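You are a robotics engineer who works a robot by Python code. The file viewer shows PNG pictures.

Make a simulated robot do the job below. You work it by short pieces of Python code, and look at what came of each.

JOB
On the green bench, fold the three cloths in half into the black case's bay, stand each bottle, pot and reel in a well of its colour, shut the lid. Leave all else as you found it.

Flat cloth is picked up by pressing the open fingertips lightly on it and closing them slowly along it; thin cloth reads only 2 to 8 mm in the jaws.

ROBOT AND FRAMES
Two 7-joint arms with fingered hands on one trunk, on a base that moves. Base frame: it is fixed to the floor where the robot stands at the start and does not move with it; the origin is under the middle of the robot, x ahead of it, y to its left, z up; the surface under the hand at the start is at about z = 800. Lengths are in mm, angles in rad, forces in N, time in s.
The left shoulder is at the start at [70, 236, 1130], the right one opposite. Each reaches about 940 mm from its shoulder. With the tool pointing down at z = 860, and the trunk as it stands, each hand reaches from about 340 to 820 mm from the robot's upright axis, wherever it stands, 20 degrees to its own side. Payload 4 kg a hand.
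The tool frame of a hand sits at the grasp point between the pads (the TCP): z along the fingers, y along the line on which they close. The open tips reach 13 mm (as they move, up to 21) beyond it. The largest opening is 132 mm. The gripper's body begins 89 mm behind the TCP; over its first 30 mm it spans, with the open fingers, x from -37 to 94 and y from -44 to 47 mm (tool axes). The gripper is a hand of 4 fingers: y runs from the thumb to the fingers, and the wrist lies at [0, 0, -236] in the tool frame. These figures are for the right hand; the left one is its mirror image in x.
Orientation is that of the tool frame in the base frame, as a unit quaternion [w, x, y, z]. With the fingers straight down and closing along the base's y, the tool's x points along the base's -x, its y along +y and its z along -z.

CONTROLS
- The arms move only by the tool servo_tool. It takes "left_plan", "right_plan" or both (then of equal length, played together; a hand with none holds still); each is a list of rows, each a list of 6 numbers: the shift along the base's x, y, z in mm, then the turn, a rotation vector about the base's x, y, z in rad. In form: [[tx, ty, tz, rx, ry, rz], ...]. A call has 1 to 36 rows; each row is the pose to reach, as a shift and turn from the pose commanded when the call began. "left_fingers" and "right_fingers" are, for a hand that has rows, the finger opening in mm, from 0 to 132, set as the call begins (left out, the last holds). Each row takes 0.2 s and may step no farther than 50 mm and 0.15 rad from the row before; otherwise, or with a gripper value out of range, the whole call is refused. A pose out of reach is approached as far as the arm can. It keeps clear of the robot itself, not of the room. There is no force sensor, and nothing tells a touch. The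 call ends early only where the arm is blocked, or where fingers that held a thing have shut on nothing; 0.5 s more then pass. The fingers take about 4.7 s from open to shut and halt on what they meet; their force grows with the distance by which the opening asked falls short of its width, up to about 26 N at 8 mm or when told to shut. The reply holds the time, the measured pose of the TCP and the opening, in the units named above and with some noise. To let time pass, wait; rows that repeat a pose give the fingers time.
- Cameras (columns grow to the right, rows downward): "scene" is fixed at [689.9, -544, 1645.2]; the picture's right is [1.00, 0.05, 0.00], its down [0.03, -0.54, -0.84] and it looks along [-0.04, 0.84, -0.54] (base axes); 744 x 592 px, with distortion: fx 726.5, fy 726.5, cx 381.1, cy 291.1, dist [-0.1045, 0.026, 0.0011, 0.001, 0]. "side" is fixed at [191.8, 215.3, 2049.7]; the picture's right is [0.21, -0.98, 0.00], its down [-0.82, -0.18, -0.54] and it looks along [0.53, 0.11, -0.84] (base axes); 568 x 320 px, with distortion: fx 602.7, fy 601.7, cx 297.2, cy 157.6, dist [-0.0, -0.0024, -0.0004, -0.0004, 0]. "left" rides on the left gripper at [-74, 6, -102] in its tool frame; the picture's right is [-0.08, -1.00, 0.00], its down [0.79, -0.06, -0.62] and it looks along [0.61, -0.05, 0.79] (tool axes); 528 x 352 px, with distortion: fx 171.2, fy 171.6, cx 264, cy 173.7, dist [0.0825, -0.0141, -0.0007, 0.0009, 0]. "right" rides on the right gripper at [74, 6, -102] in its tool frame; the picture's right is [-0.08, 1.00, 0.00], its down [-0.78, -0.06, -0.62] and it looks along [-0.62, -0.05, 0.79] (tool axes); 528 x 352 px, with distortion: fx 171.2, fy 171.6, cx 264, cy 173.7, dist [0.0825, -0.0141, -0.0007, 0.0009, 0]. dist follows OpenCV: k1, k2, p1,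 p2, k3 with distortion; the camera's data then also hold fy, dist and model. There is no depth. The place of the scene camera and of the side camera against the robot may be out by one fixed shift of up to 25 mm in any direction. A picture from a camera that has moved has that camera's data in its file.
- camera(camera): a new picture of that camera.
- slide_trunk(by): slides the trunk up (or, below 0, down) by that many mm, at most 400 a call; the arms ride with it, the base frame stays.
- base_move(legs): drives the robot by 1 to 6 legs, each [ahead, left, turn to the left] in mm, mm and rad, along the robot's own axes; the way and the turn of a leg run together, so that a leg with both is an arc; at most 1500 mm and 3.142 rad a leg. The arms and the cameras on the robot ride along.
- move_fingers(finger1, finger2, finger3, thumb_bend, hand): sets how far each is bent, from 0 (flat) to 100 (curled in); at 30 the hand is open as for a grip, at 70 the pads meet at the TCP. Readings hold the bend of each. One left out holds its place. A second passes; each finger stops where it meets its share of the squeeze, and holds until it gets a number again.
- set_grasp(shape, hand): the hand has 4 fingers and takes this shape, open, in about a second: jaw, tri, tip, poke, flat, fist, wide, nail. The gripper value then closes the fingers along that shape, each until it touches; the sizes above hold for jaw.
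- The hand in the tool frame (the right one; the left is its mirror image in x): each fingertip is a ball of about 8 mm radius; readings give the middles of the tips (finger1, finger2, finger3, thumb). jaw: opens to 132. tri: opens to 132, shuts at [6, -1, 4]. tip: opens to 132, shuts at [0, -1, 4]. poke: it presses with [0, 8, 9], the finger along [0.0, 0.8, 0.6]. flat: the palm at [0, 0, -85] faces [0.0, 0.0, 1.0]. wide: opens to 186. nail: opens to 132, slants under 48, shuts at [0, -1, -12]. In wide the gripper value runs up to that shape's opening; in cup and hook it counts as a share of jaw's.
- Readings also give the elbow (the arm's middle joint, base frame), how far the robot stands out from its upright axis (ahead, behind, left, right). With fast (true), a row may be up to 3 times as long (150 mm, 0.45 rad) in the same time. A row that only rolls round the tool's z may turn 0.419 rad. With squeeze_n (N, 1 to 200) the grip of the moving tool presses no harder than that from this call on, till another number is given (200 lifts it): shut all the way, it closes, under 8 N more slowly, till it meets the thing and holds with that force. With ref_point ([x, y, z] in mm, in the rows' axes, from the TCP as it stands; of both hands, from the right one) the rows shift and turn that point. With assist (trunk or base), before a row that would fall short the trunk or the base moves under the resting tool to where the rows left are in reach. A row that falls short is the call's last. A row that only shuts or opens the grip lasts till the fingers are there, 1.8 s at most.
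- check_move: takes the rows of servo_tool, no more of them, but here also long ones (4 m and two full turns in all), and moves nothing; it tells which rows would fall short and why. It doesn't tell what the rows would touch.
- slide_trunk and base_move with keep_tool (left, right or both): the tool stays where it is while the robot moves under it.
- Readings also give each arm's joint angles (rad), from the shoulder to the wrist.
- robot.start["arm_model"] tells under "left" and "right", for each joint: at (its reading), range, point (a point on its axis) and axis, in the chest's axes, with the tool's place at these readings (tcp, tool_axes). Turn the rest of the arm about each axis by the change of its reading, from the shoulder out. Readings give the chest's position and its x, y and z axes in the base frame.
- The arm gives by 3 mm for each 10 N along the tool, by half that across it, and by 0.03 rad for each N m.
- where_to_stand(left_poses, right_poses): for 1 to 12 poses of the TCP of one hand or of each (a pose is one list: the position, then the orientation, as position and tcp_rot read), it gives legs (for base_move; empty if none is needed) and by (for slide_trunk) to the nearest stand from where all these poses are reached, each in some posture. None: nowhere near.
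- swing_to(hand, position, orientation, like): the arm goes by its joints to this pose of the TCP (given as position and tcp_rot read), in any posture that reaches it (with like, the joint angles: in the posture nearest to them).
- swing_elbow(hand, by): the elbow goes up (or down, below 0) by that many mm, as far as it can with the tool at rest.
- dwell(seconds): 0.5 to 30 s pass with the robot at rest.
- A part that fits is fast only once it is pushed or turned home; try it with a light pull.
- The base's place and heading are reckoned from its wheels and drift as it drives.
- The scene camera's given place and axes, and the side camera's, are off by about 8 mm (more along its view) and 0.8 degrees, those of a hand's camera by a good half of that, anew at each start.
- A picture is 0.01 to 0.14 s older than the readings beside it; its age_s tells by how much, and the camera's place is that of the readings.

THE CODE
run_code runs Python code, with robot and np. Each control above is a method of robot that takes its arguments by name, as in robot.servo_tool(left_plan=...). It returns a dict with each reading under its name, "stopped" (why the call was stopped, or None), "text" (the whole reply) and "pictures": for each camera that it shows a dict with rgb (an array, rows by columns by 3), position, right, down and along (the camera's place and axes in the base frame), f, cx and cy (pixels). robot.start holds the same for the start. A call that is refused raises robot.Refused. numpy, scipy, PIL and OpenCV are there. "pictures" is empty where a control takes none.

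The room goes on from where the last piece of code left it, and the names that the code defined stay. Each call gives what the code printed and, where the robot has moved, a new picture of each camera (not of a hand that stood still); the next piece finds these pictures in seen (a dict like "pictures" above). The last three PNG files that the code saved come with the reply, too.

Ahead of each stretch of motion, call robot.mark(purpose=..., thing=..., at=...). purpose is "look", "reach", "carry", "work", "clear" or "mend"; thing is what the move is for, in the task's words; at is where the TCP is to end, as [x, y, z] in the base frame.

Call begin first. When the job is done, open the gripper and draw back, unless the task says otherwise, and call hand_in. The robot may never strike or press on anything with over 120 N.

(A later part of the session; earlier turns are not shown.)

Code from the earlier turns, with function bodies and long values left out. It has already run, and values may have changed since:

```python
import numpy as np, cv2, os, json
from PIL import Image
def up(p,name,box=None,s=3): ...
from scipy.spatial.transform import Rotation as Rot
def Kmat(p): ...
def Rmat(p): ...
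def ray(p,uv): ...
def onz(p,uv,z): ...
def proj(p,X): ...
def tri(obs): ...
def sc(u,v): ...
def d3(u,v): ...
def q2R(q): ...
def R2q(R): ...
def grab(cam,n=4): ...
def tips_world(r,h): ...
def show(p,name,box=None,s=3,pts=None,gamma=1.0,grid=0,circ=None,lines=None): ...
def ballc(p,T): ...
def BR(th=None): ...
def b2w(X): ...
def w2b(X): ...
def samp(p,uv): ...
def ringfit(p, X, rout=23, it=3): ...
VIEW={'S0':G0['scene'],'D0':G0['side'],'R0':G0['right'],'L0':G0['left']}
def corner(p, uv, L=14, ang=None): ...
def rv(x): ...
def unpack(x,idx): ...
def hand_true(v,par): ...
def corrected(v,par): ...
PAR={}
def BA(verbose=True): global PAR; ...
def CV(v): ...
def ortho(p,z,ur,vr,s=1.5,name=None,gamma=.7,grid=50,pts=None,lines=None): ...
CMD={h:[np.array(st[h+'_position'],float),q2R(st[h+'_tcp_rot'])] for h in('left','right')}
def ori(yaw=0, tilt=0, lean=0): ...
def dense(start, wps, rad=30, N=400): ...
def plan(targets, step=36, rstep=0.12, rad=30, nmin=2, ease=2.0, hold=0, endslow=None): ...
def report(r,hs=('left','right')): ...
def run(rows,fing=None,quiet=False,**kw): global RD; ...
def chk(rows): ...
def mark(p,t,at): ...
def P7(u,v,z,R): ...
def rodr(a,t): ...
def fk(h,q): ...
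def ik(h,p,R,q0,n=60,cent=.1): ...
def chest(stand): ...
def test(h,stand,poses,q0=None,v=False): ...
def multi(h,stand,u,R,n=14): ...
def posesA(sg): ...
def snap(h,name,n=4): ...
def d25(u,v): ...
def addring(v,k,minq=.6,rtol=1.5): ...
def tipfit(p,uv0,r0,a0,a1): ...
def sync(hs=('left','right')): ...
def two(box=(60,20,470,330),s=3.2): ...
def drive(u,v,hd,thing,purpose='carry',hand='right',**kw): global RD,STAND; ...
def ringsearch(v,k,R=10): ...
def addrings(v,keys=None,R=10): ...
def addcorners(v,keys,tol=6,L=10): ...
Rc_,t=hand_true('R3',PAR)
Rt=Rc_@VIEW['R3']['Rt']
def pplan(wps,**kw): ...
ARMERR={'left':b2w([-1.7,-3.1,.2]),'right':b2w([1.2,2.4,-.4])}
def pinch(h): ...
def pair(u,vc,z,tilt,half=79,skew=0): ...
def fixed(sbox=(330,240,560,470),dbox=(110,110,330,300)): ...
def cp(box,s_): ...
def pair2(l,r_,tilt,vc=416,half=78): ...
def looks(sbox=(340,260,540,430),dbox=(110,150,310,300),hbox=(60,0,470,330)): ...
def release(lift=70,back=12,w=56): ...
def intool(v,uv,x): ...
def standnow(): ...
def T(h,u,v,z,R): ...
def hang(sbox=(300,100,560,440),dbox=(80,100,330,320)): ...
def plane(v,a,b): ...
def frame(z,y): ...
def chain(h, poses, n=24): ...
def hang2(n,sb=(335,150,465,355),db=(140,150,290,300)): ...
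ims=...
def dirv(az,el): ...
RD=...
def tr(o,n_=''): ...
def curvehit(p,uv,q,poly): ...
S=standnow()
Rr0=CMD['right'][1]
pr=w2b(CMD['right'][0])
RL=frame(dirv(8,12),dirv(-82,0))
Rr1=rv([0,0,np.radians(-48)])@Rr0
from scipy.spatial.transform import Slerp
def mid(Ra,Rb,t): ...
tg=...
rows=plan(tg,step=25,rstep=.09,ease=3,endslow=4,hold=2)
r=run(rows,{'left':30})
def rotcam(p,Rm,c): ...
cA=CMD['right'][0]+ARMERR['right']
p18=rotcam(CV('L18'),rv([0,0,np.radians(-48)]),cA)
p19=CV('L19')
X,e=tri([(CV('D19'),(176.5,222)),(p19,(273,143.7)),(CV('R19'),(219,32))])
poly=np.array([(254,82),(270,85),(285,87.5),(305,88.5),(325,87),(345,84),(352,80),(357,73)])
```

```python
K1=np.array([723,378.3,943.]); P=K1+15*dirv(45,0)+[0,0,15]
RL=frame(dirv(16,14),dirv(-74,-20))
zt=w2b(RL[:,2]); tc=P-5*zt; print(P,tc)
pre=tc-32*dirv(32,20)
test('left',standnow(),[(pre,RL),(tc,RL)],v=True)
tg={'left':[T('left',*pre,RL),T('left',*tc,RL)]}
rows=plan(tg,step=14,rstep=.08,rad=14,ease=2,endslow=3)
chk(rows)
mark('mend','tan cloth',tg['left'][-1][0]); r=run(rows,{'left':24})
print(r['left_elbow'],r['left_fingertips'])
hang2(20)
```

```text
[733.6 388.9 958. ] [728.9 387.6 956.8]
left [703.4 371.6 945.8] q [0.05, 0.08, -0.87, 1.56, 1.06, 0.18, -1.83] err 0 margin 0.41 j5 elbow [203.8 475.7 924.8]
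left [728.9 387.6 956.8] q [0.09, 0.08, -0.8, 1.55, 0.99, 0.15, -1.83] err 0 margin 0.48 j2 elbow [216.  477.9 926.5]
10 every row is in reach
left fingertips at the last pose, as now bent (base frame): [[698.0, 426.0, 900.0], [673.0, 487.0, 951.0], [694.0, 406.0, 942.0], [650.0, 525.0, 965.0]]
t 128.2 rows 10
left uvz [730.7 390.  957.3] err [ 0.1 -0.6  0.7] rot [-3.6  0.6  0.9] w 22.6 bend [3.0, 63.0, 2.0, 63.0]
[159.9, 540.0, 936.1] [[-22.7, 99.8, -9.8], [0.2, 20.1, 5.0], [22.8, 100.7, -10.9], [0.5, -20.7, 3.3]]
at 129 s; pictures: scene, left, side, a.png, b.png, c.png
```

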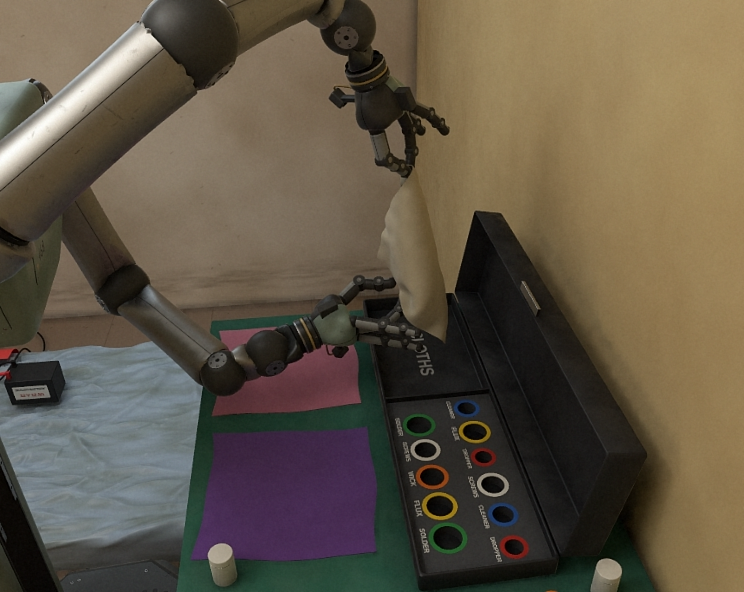

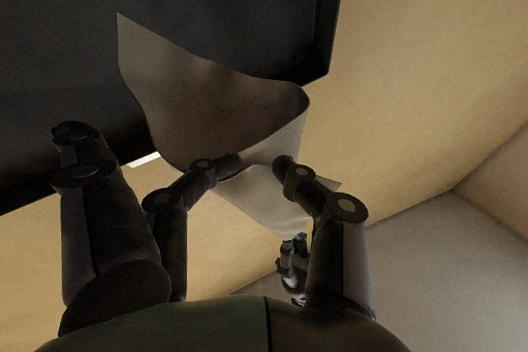

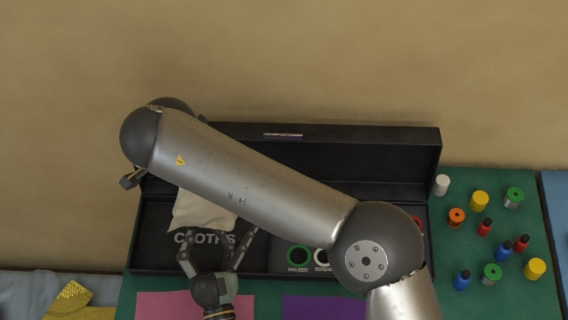

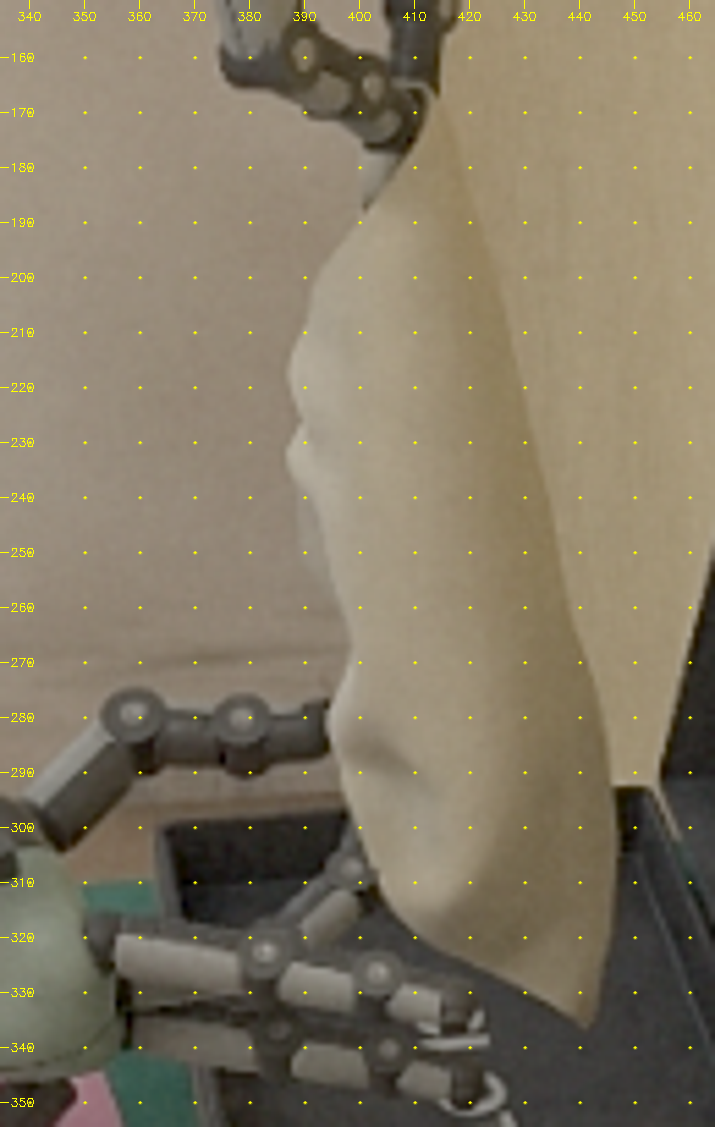

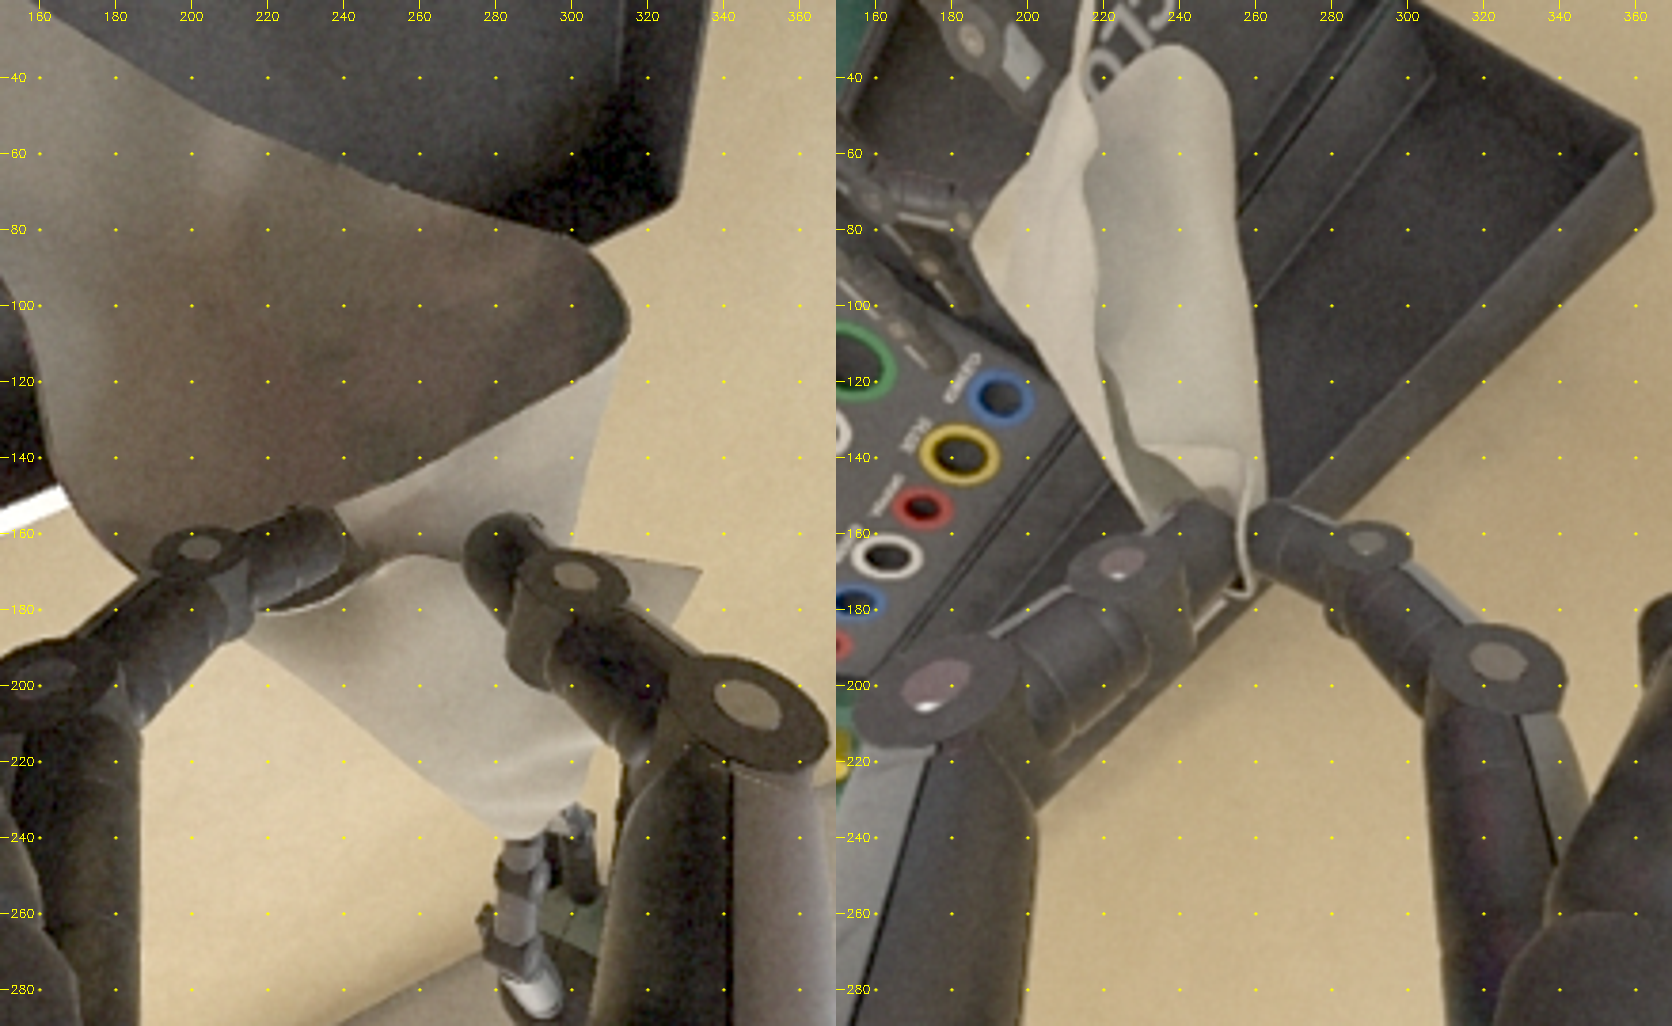

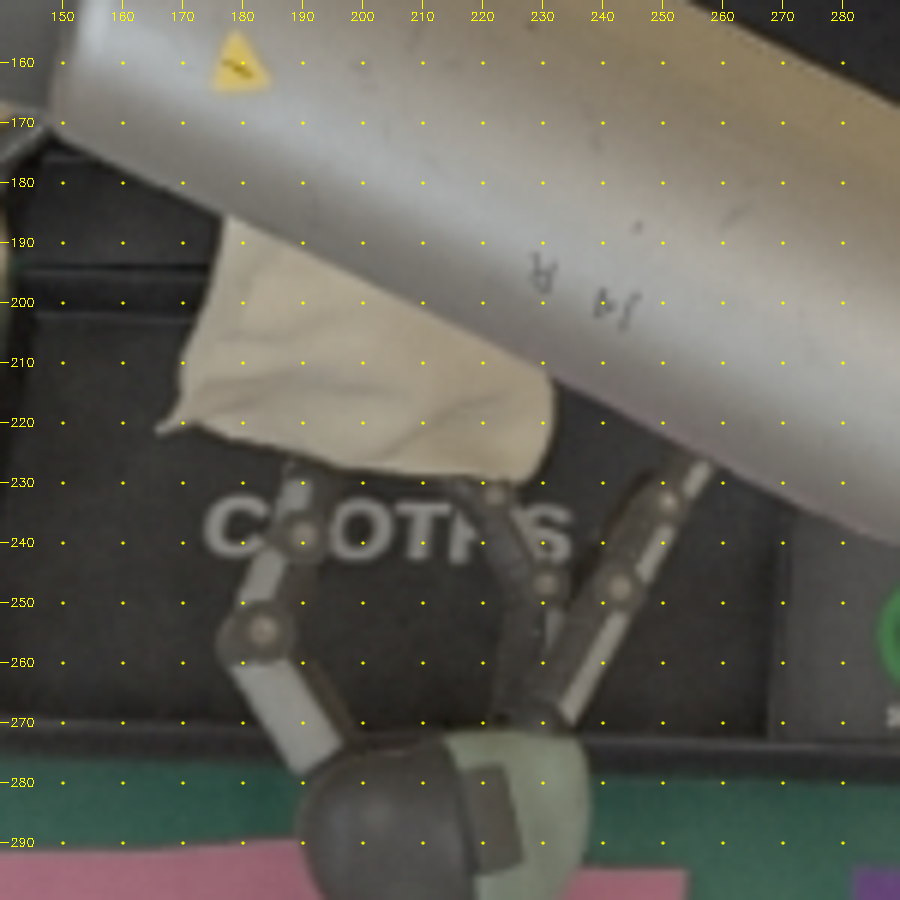

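```python
snap('left','L20',6); snap('right','R20',4)
show(VIEW['L20'],'a.png',(150,70,345,220),7,gamma=.5,grid=10)
show(VIEW['R20'],'b.png',(140,0,290,190),6,gamma=.7,grid=10)
p20=CV('L20')
for uv in((315,105),(300,119),(280,131),(260,142),(240,152)):
    print(uv,[w2b(onz(p20,uv,z)) for z in(946,950)])
X,e=tri([(CV('D20'),(165.5,221.5)),(p20,(333.5,170))]); print('K2',w2b(X),e)
for uv in((215,181),(230,180),(245,172),(260,165.5),(272,167)):
    print(uv,[w2b(onz(p20,uv,z)) for z in(955,965,975)])
```

```text
(315, 105) [array([755.7, 450.5, 946. ]), array([761.1, 453.5, 950. ])]
(300, 119) [array([747.5, 433.1, 946. ]), array([752.6, 435.4, 950. ])]
(280, 131) [array([744.3, 414.7, 946. ]), array([749.2, 416. , 950. ])]
(260, 142) [array([742.1, 397. , 946. ]), array([746.9, 397.5, 950. ])]
(240, 152) [array([740.9, 380.1, 946. ]), array([745.7, 379.8, 950. ])]
K2 [723.4 454.5 998.5] [array([ 1.7, -0.9]), array([4.3, 0. ])]
(215, 181) [array([732.6, 353.8, 955. ]), array([742.4, 350.4, 965. ]), array([752.2, 347. , 975. ])]
(230, 180) [array([727.3, 364.9, 955. ]), array([736.5, 362.7, 965. ]), array([745.8, 360.5, 975. ])]
(245, 172) [array([728.5, 377.4, 955. ]), array([737.8, 376.5, 965. ]), array([747.2, 375.6, 975. ])]
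(260, 165.5) [array([728.3, 389.6, 955. ]), array([737.6, 390. , 965. ]), array([747. , 390.4, 975. ])]
(272, 167) [array([722.1, 397. , 955. ]), array([730.7, 398.2, 965. ]), array([739.4, 399.4, 975. ])]
at 130 s; pictures: a.png, b.png
```

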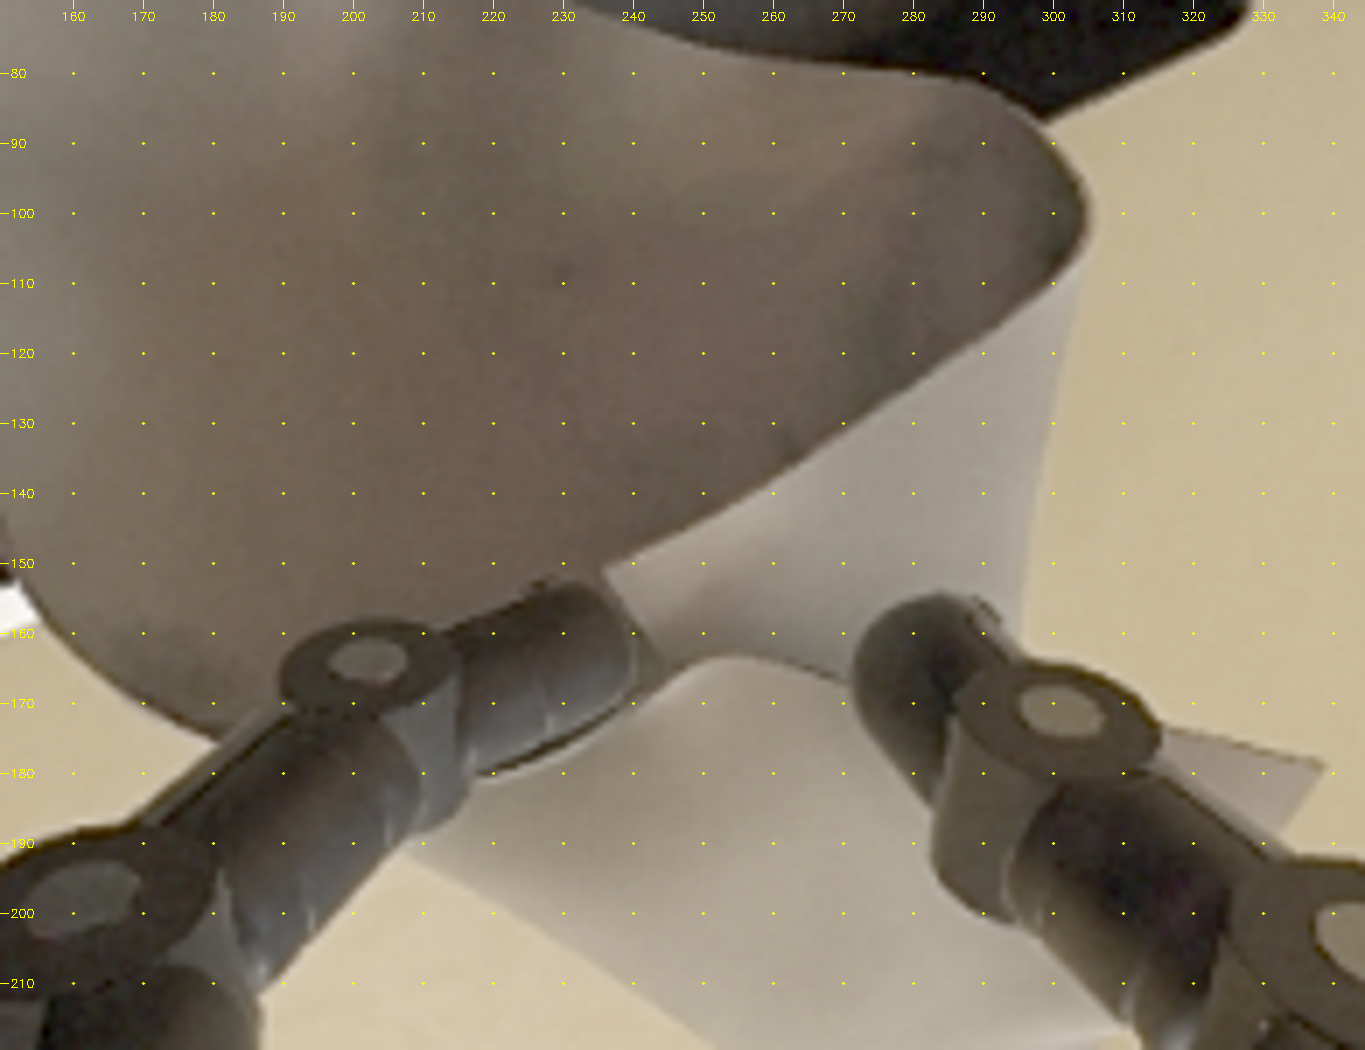

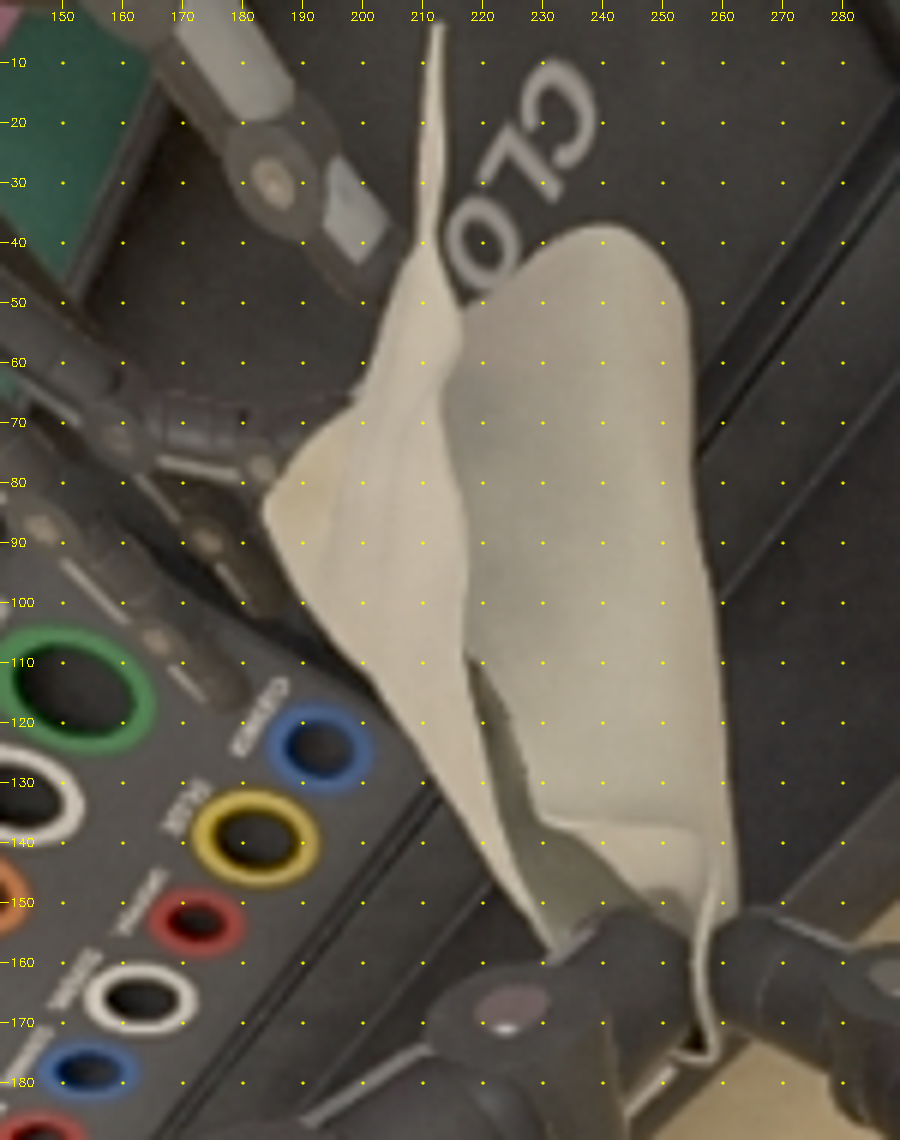

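```python
def joints(h,q=None):
    c,Rz=chest(standnow()); out=fk(h,np.array(RD[h+'_joint angles'] if q is None else q)); return out,c,Rz
out,c,Rz=joints('left'); print([np.shape(o) for o in out])
p20=CV('L20'); print([w2b(onz(p20,(236,150.5),z)) for z in(940,943,946)], w2b(p20['position']))
```

```text
[(3,), (3, 3), (7, 3), (7, 3)]
[array([737.1, 378.2, 940. ]), array([740.7, 377.9, 943. ]), array([744.4, 377.6, 946. ])] [640.5 385.9 860.9]
at 130 s; pictures: none, as the robot has not moved
```

```python
for i,p_ in enumerate(out[2]): print(i+1,w2b(Rz@p_+c))
print(w2b(Rz@out[0]+c))
P5=Rz@out[2][4]+c; P6=Rz@out[2][5]+c; P7=Rz@out[2][6]+c
pS=CV('S20'); U=proj(pS,np.array([P5,P6,P7])); print(U,[np.linalg.norm(x-pS['position'])/726.5 for x in(P5,P6,P7)])
show(VIEW['S20'],'a.png',(160,270,440,430),4.5,gamma=.6,grid=20,pts=U)
```

```text
1 [ 171.9  395.2 1271.2]
2 [ 164.3  468.  1271.3]
3 [ 185.2  488.  1171.1]
4 [254.4 510.6 937. ]
5 [442.8 307.2 886.4]
6 [516.1 328.9 904.2]
7 [567.3 343.7 917.9]
[736.  392.6 963. ]
[[229.  368.6]
 [273.1 348.5]
 [303.3 334.1]] [np.float64(1.665002040694579), np.float64(1.6649677703498182), np.float64(1.6677046778859579)]
at 130 s; pictures: a.png
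```

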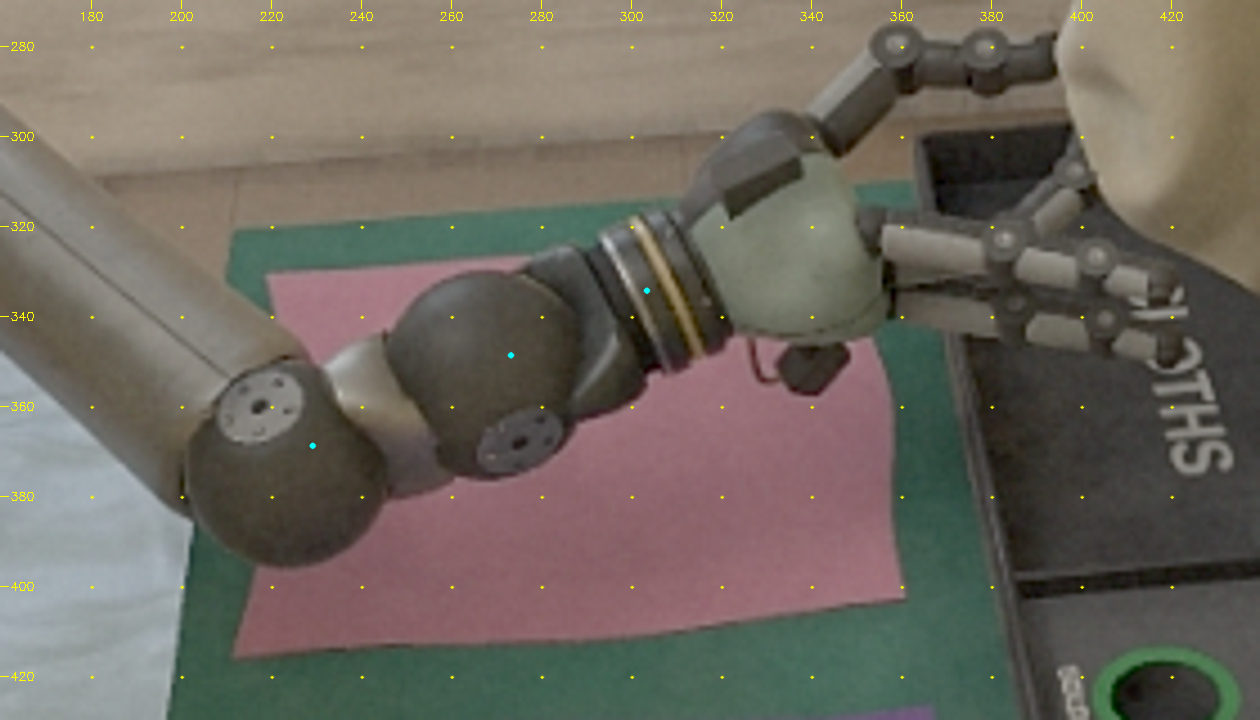

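```python
tg={'left':[(CMD['left'][0]+b2w([0,-2,-16]),RL)]}
rows=plan(tg,step=8,ease=1.5,hold=3)
mark('mend','tan cloth',tg['left'][-1][0]); r=run(rows,{'left':31})
robot.camera(camera='left'); 
hang2(21); snap('left','L21',4)
show(VIEW['L21'],'c.png',(150,70,345,220),7,gamma=.5,grid=10)
```

```text
t 131.8 rows 7
left uvz [730.4 387.8 941.1] err [-0.3 -0.9  0.5] rot [-3.6  0.6  0.9] w 30.0 bend [3.0, 60.0, 2.0, 61.0]
at 134 s; pictures: scene, left, side, a.png, b.png, c.png
```

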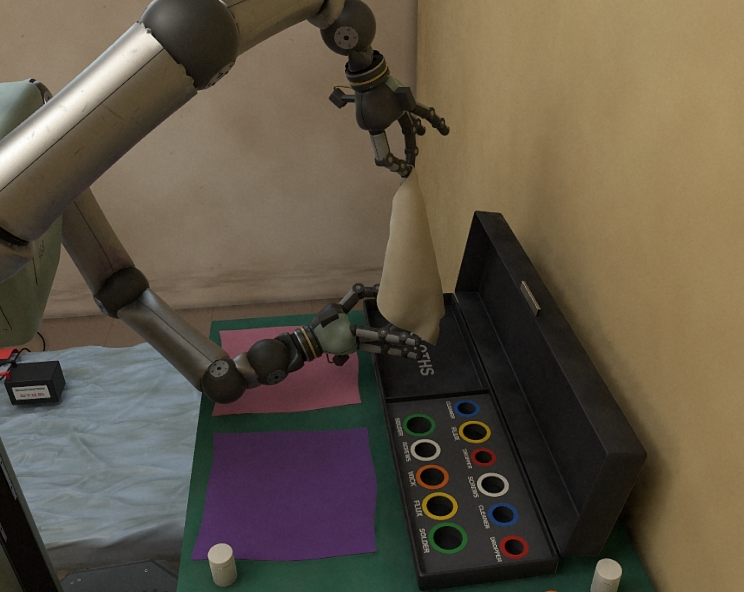

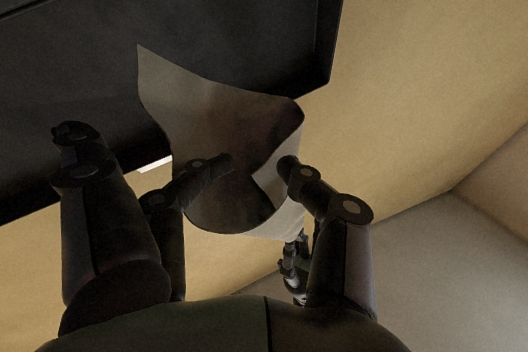

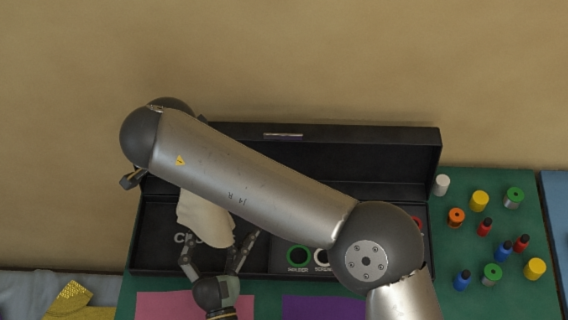

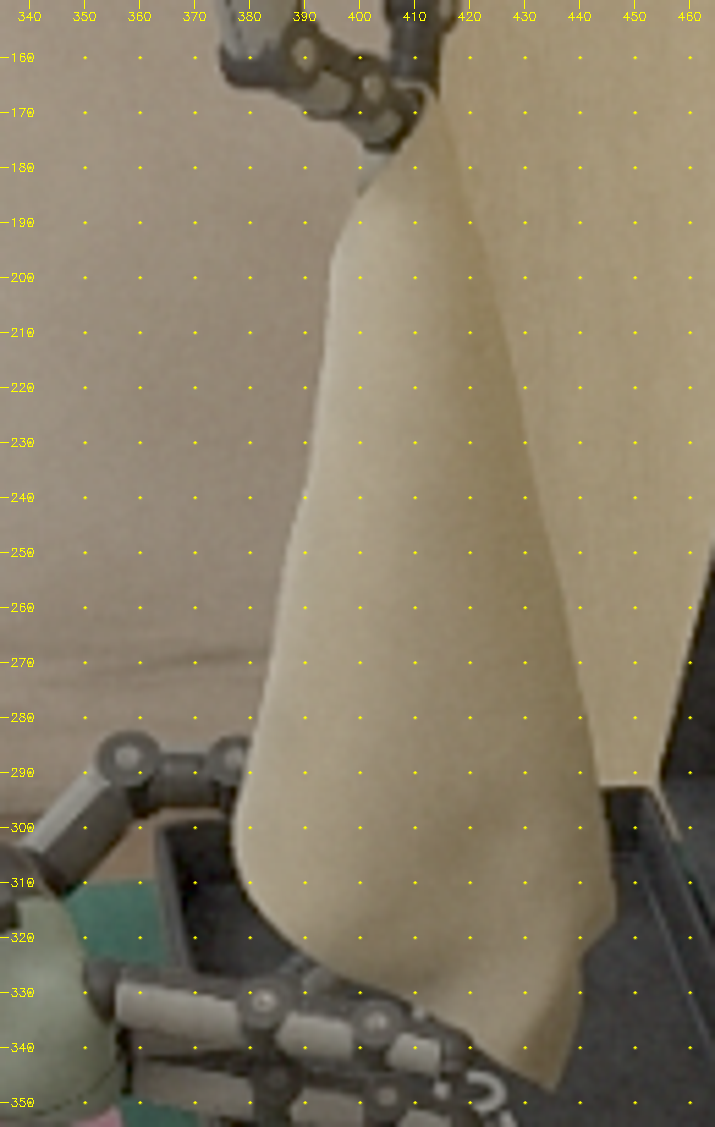

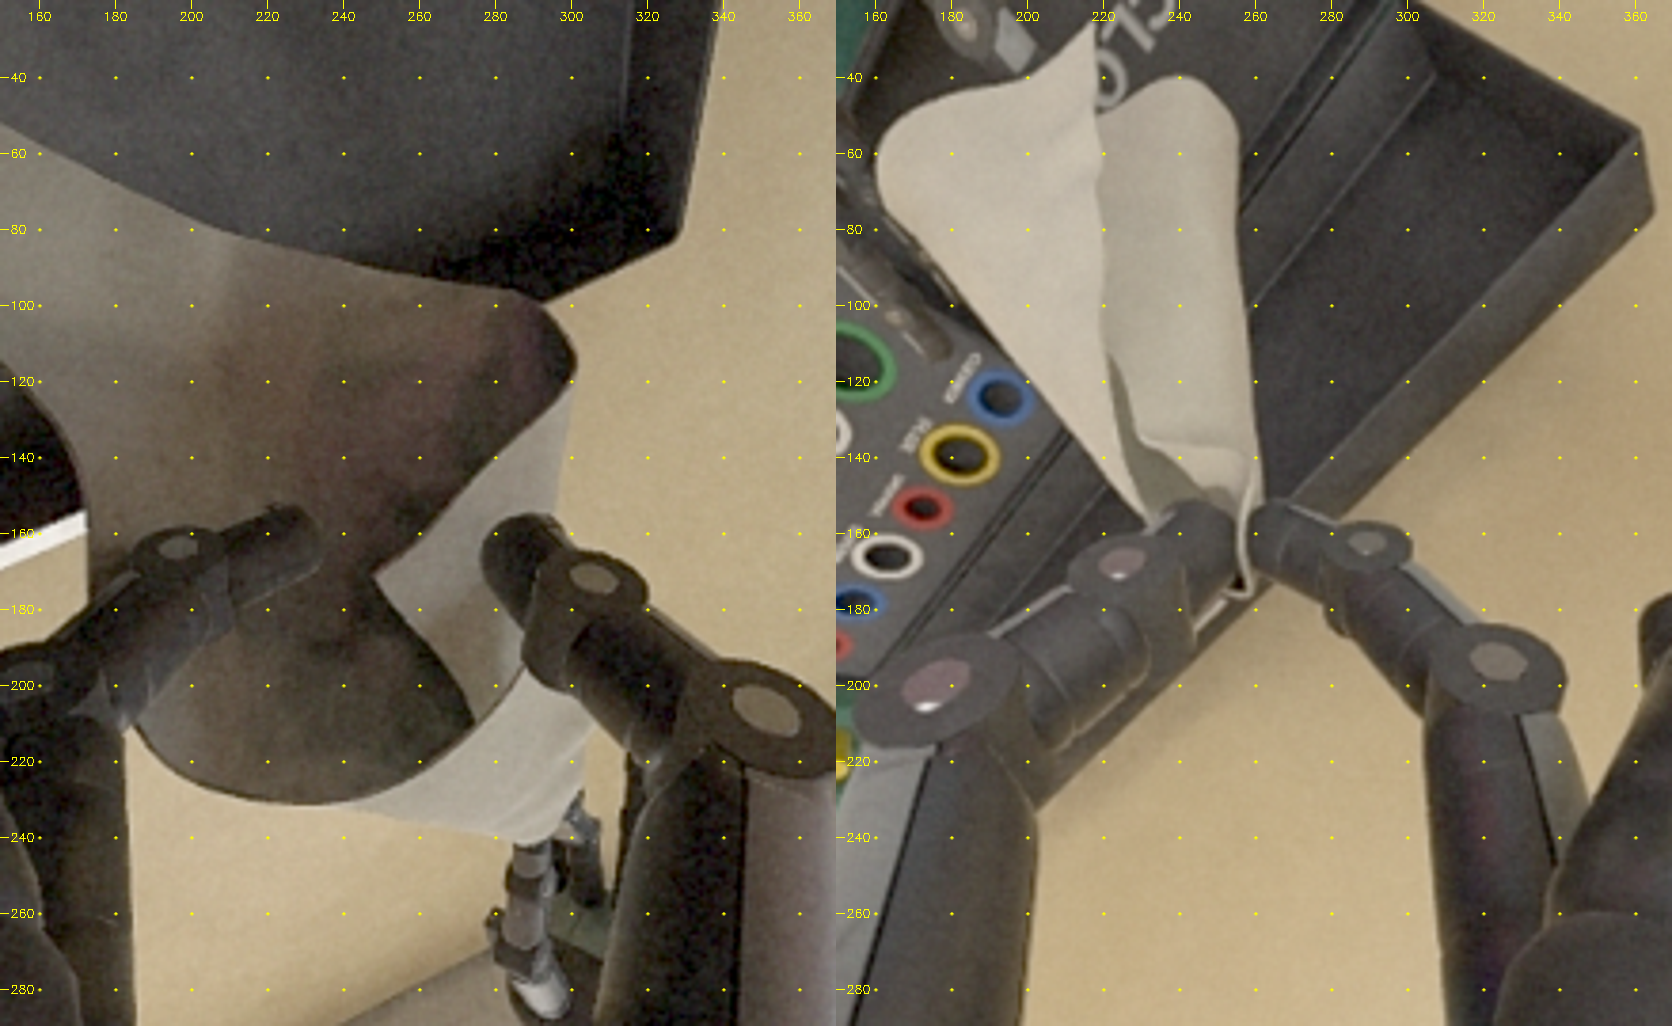

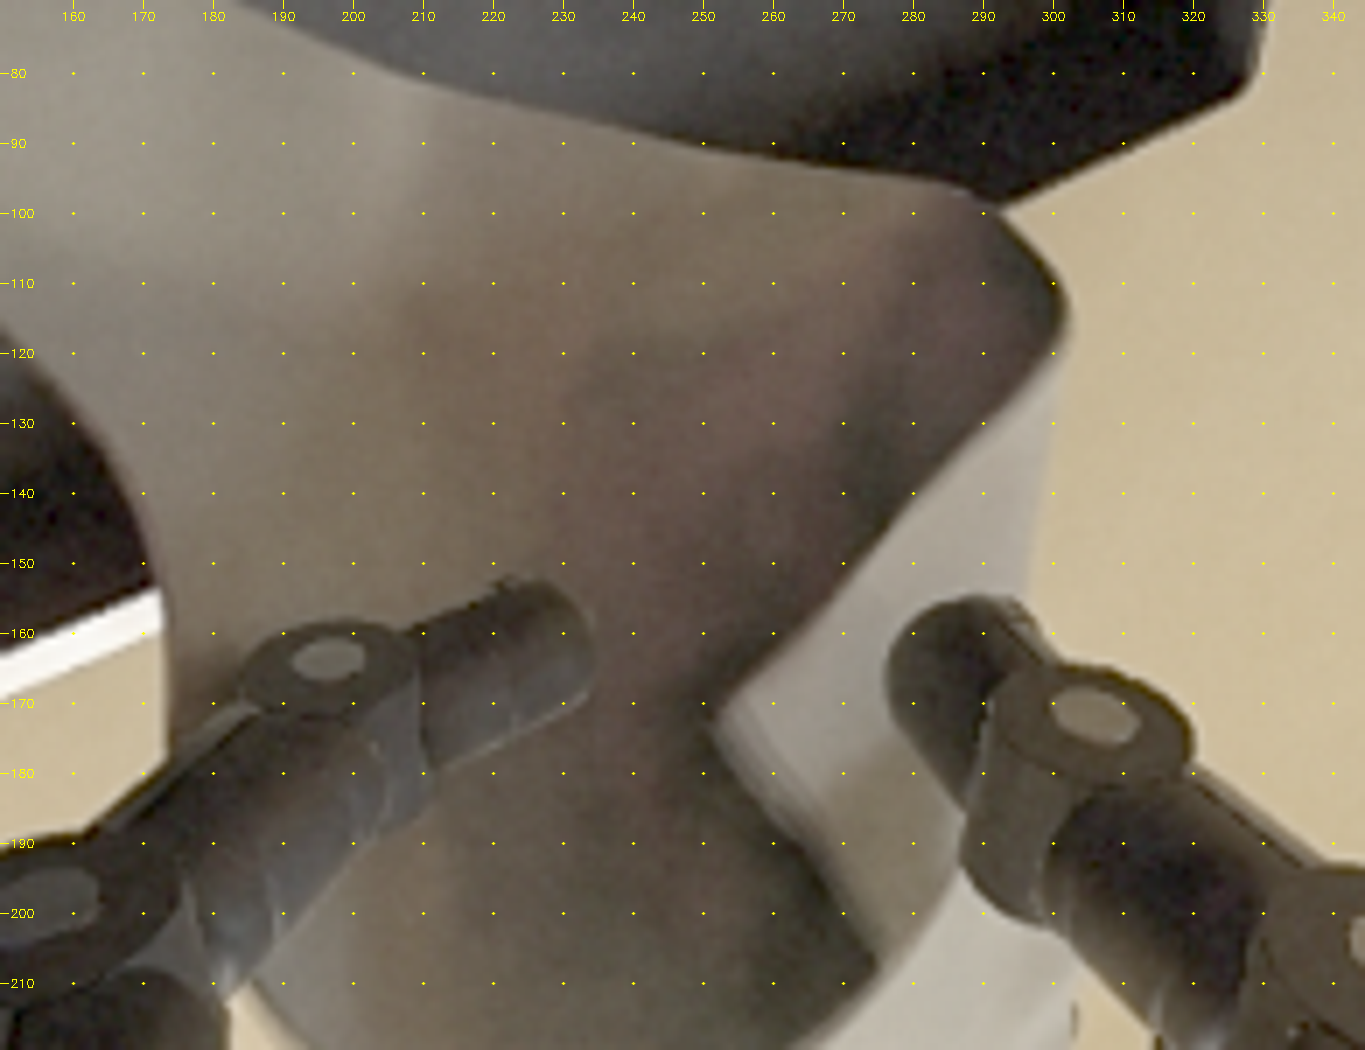

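```python
for i in range(4):
    snap('left','L21',1); p=VIEW['L21']; print(p['r']['time'])
    im=show(p,None,(230,140,300,215),5,gamma=.5,grid=10); ims=im if i==0 else np.concatenate([ims,im],1)
Image.fromarray(ims).save('a.png')
p21=CV('L21')
X,e=tri([(p21,(251,172)),(p19,(228.3,116))]); print('K1',w2b(X),e)
print([w2b(onz(p21,(251,172),z)) for z in(940,943,946)])
print([w2b(onz(p21,uv,946)) for uv in((262,161),(280,140),(295,125))])
poly=np.array([(166,100),(170,120),(180,135),(200,148),(220,151.5),(240,149.5),(255,144),(273,143.7)])
for uv in((185,210),(200,226),(225,231),(250,227),(270,212),(286,197)):
    X,d=curvehit(p21,uv,p19,poly); print(uv,w2b(X),d)
Rc_,t_=hand_true('L21',PAR); Rt=Rc_@VIEW['L21']['Rt']
print('tips',[w2b(t_+Rt@np.array(q)) for q in RD['left_fingertips']])
```

```text
Traceback (most recent call last):
  File "code73", line 2, in <module>
    snap('left','L21',1); p=VIEW['L21']; print(p['r']['time'])
                                               ~~~~~~^^^^^^^^
KeyError: 'time'
at 136 s; pictures: none, as the robot has not moved
```

```python
for i in range(4):
    snap('left','L21',1); p=VIEW['L21']
    im=show(p,None,(230,140,300,215),5,gamma=.5,grid=10); ims=im if i==0 else np.concatenate([ims,im],1)
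Image.fromarray(ims).save('a.png')
p21=CV('L21')
X,e=tri([(p21,(251,172)),(p19,(228.3,116))]); print('K1',w2b(X),e)
print([w2b(onz(p21,(251,172),z)) for z in(940,943,946)])
print([w2b(onz(p21,uv,946)) for uv in((262,161),(280,140),(295,125))])
poly=np.array([(166,100),(170,120),(180,135),(200,148),(220,151.5),(240,149.5),(255,144),(273,143.7)])
for uv in((185,210),(200,226),(225,231),(250,227),(270,212),(286,197)):
    X,d=curvehit(p21,uv,p19,poly); print(uv,w2b(X),d)
Rc_,t_=hand_true('L21',PAR); Rt=Rc_@VIEW['L21']['Rt']
print('tips',[w2b(t_+Rt@np.array(q)) for q in RD['left_fingertips']])
```

```text
K1 [735.3 378.3 949.1] [array([-0.5,  0.3]), array([0.5, 0. ])]
[array([727.1, 379.2, 940. ]), array([729.8, 379. , 943. ]), array([732.5, 378.9, 946. ])]
[array([738.7, 390.7, 946. ]), array([753. , 413.1, 946. ]), array([763. , 432.4, 946. ])]
(185, 210) [718.9 327.1 939. ] 0.09099995505732066
(200, 226) [705.9 333.4 945.2] 0.11744534120803692
(225, 231) [700.7 345.5 956.5] 0.20984172239042573
(250, 227) [698.7 361.9 963.5] 0.10510462391918868
(270, 212) [707.2 379.6 971.7] 0.22850470669954084
(286, 197) [714.8 397.1 973.7] 0.13027830336558968
tips [array([755.7, 301.3, 885.5]), array([741.2, 363.8, 933.8]), array([749.5, 283.2, 926.8]), array([722.9, 407.3, 948.9])]
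at 136 s; pictures: a.png
```

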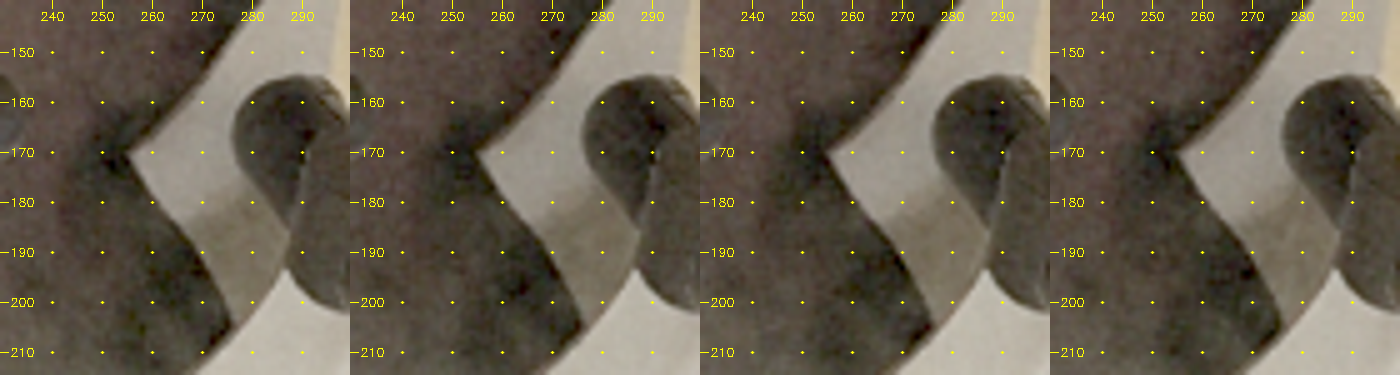

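```python
RL=frame(dirv(17,16),dirv(-73,-27))
Pp=np.array([740,391.5,956.5]); tc=Pp-4.5*w2b(RL[:,2])+[0.5,1.5,0]
tg={'left':[T('left',*tc,RL)]}; print(w2b(tg['left'][0][0]-CMD['left'][0]))
rows=plan(tg,step=6,rstep=.05,ease=1.5,hold=1)
mark('mend','tan cloth',tg['left'][-1][0]); r=run(rows,{'left':22})
hang2(22); snap('left','L22',2)
show(VIEW['L22'],'c.png',(190,100,330,220),8,gamma=.5,grid=10)
```

```text
[ 7.4  6.2 14.5]
t 137.0 rows 6
left uvz [737.4 394.3 954.7] err [-0.6 -0.5 -0.4] rot [ 0.4 -1.9  6.2] w 21.8 bend [1.0, 63.0, 5.0, 63.0]
at 138 s; pictures: scene, left, side, a.png, b.png, c.png
```

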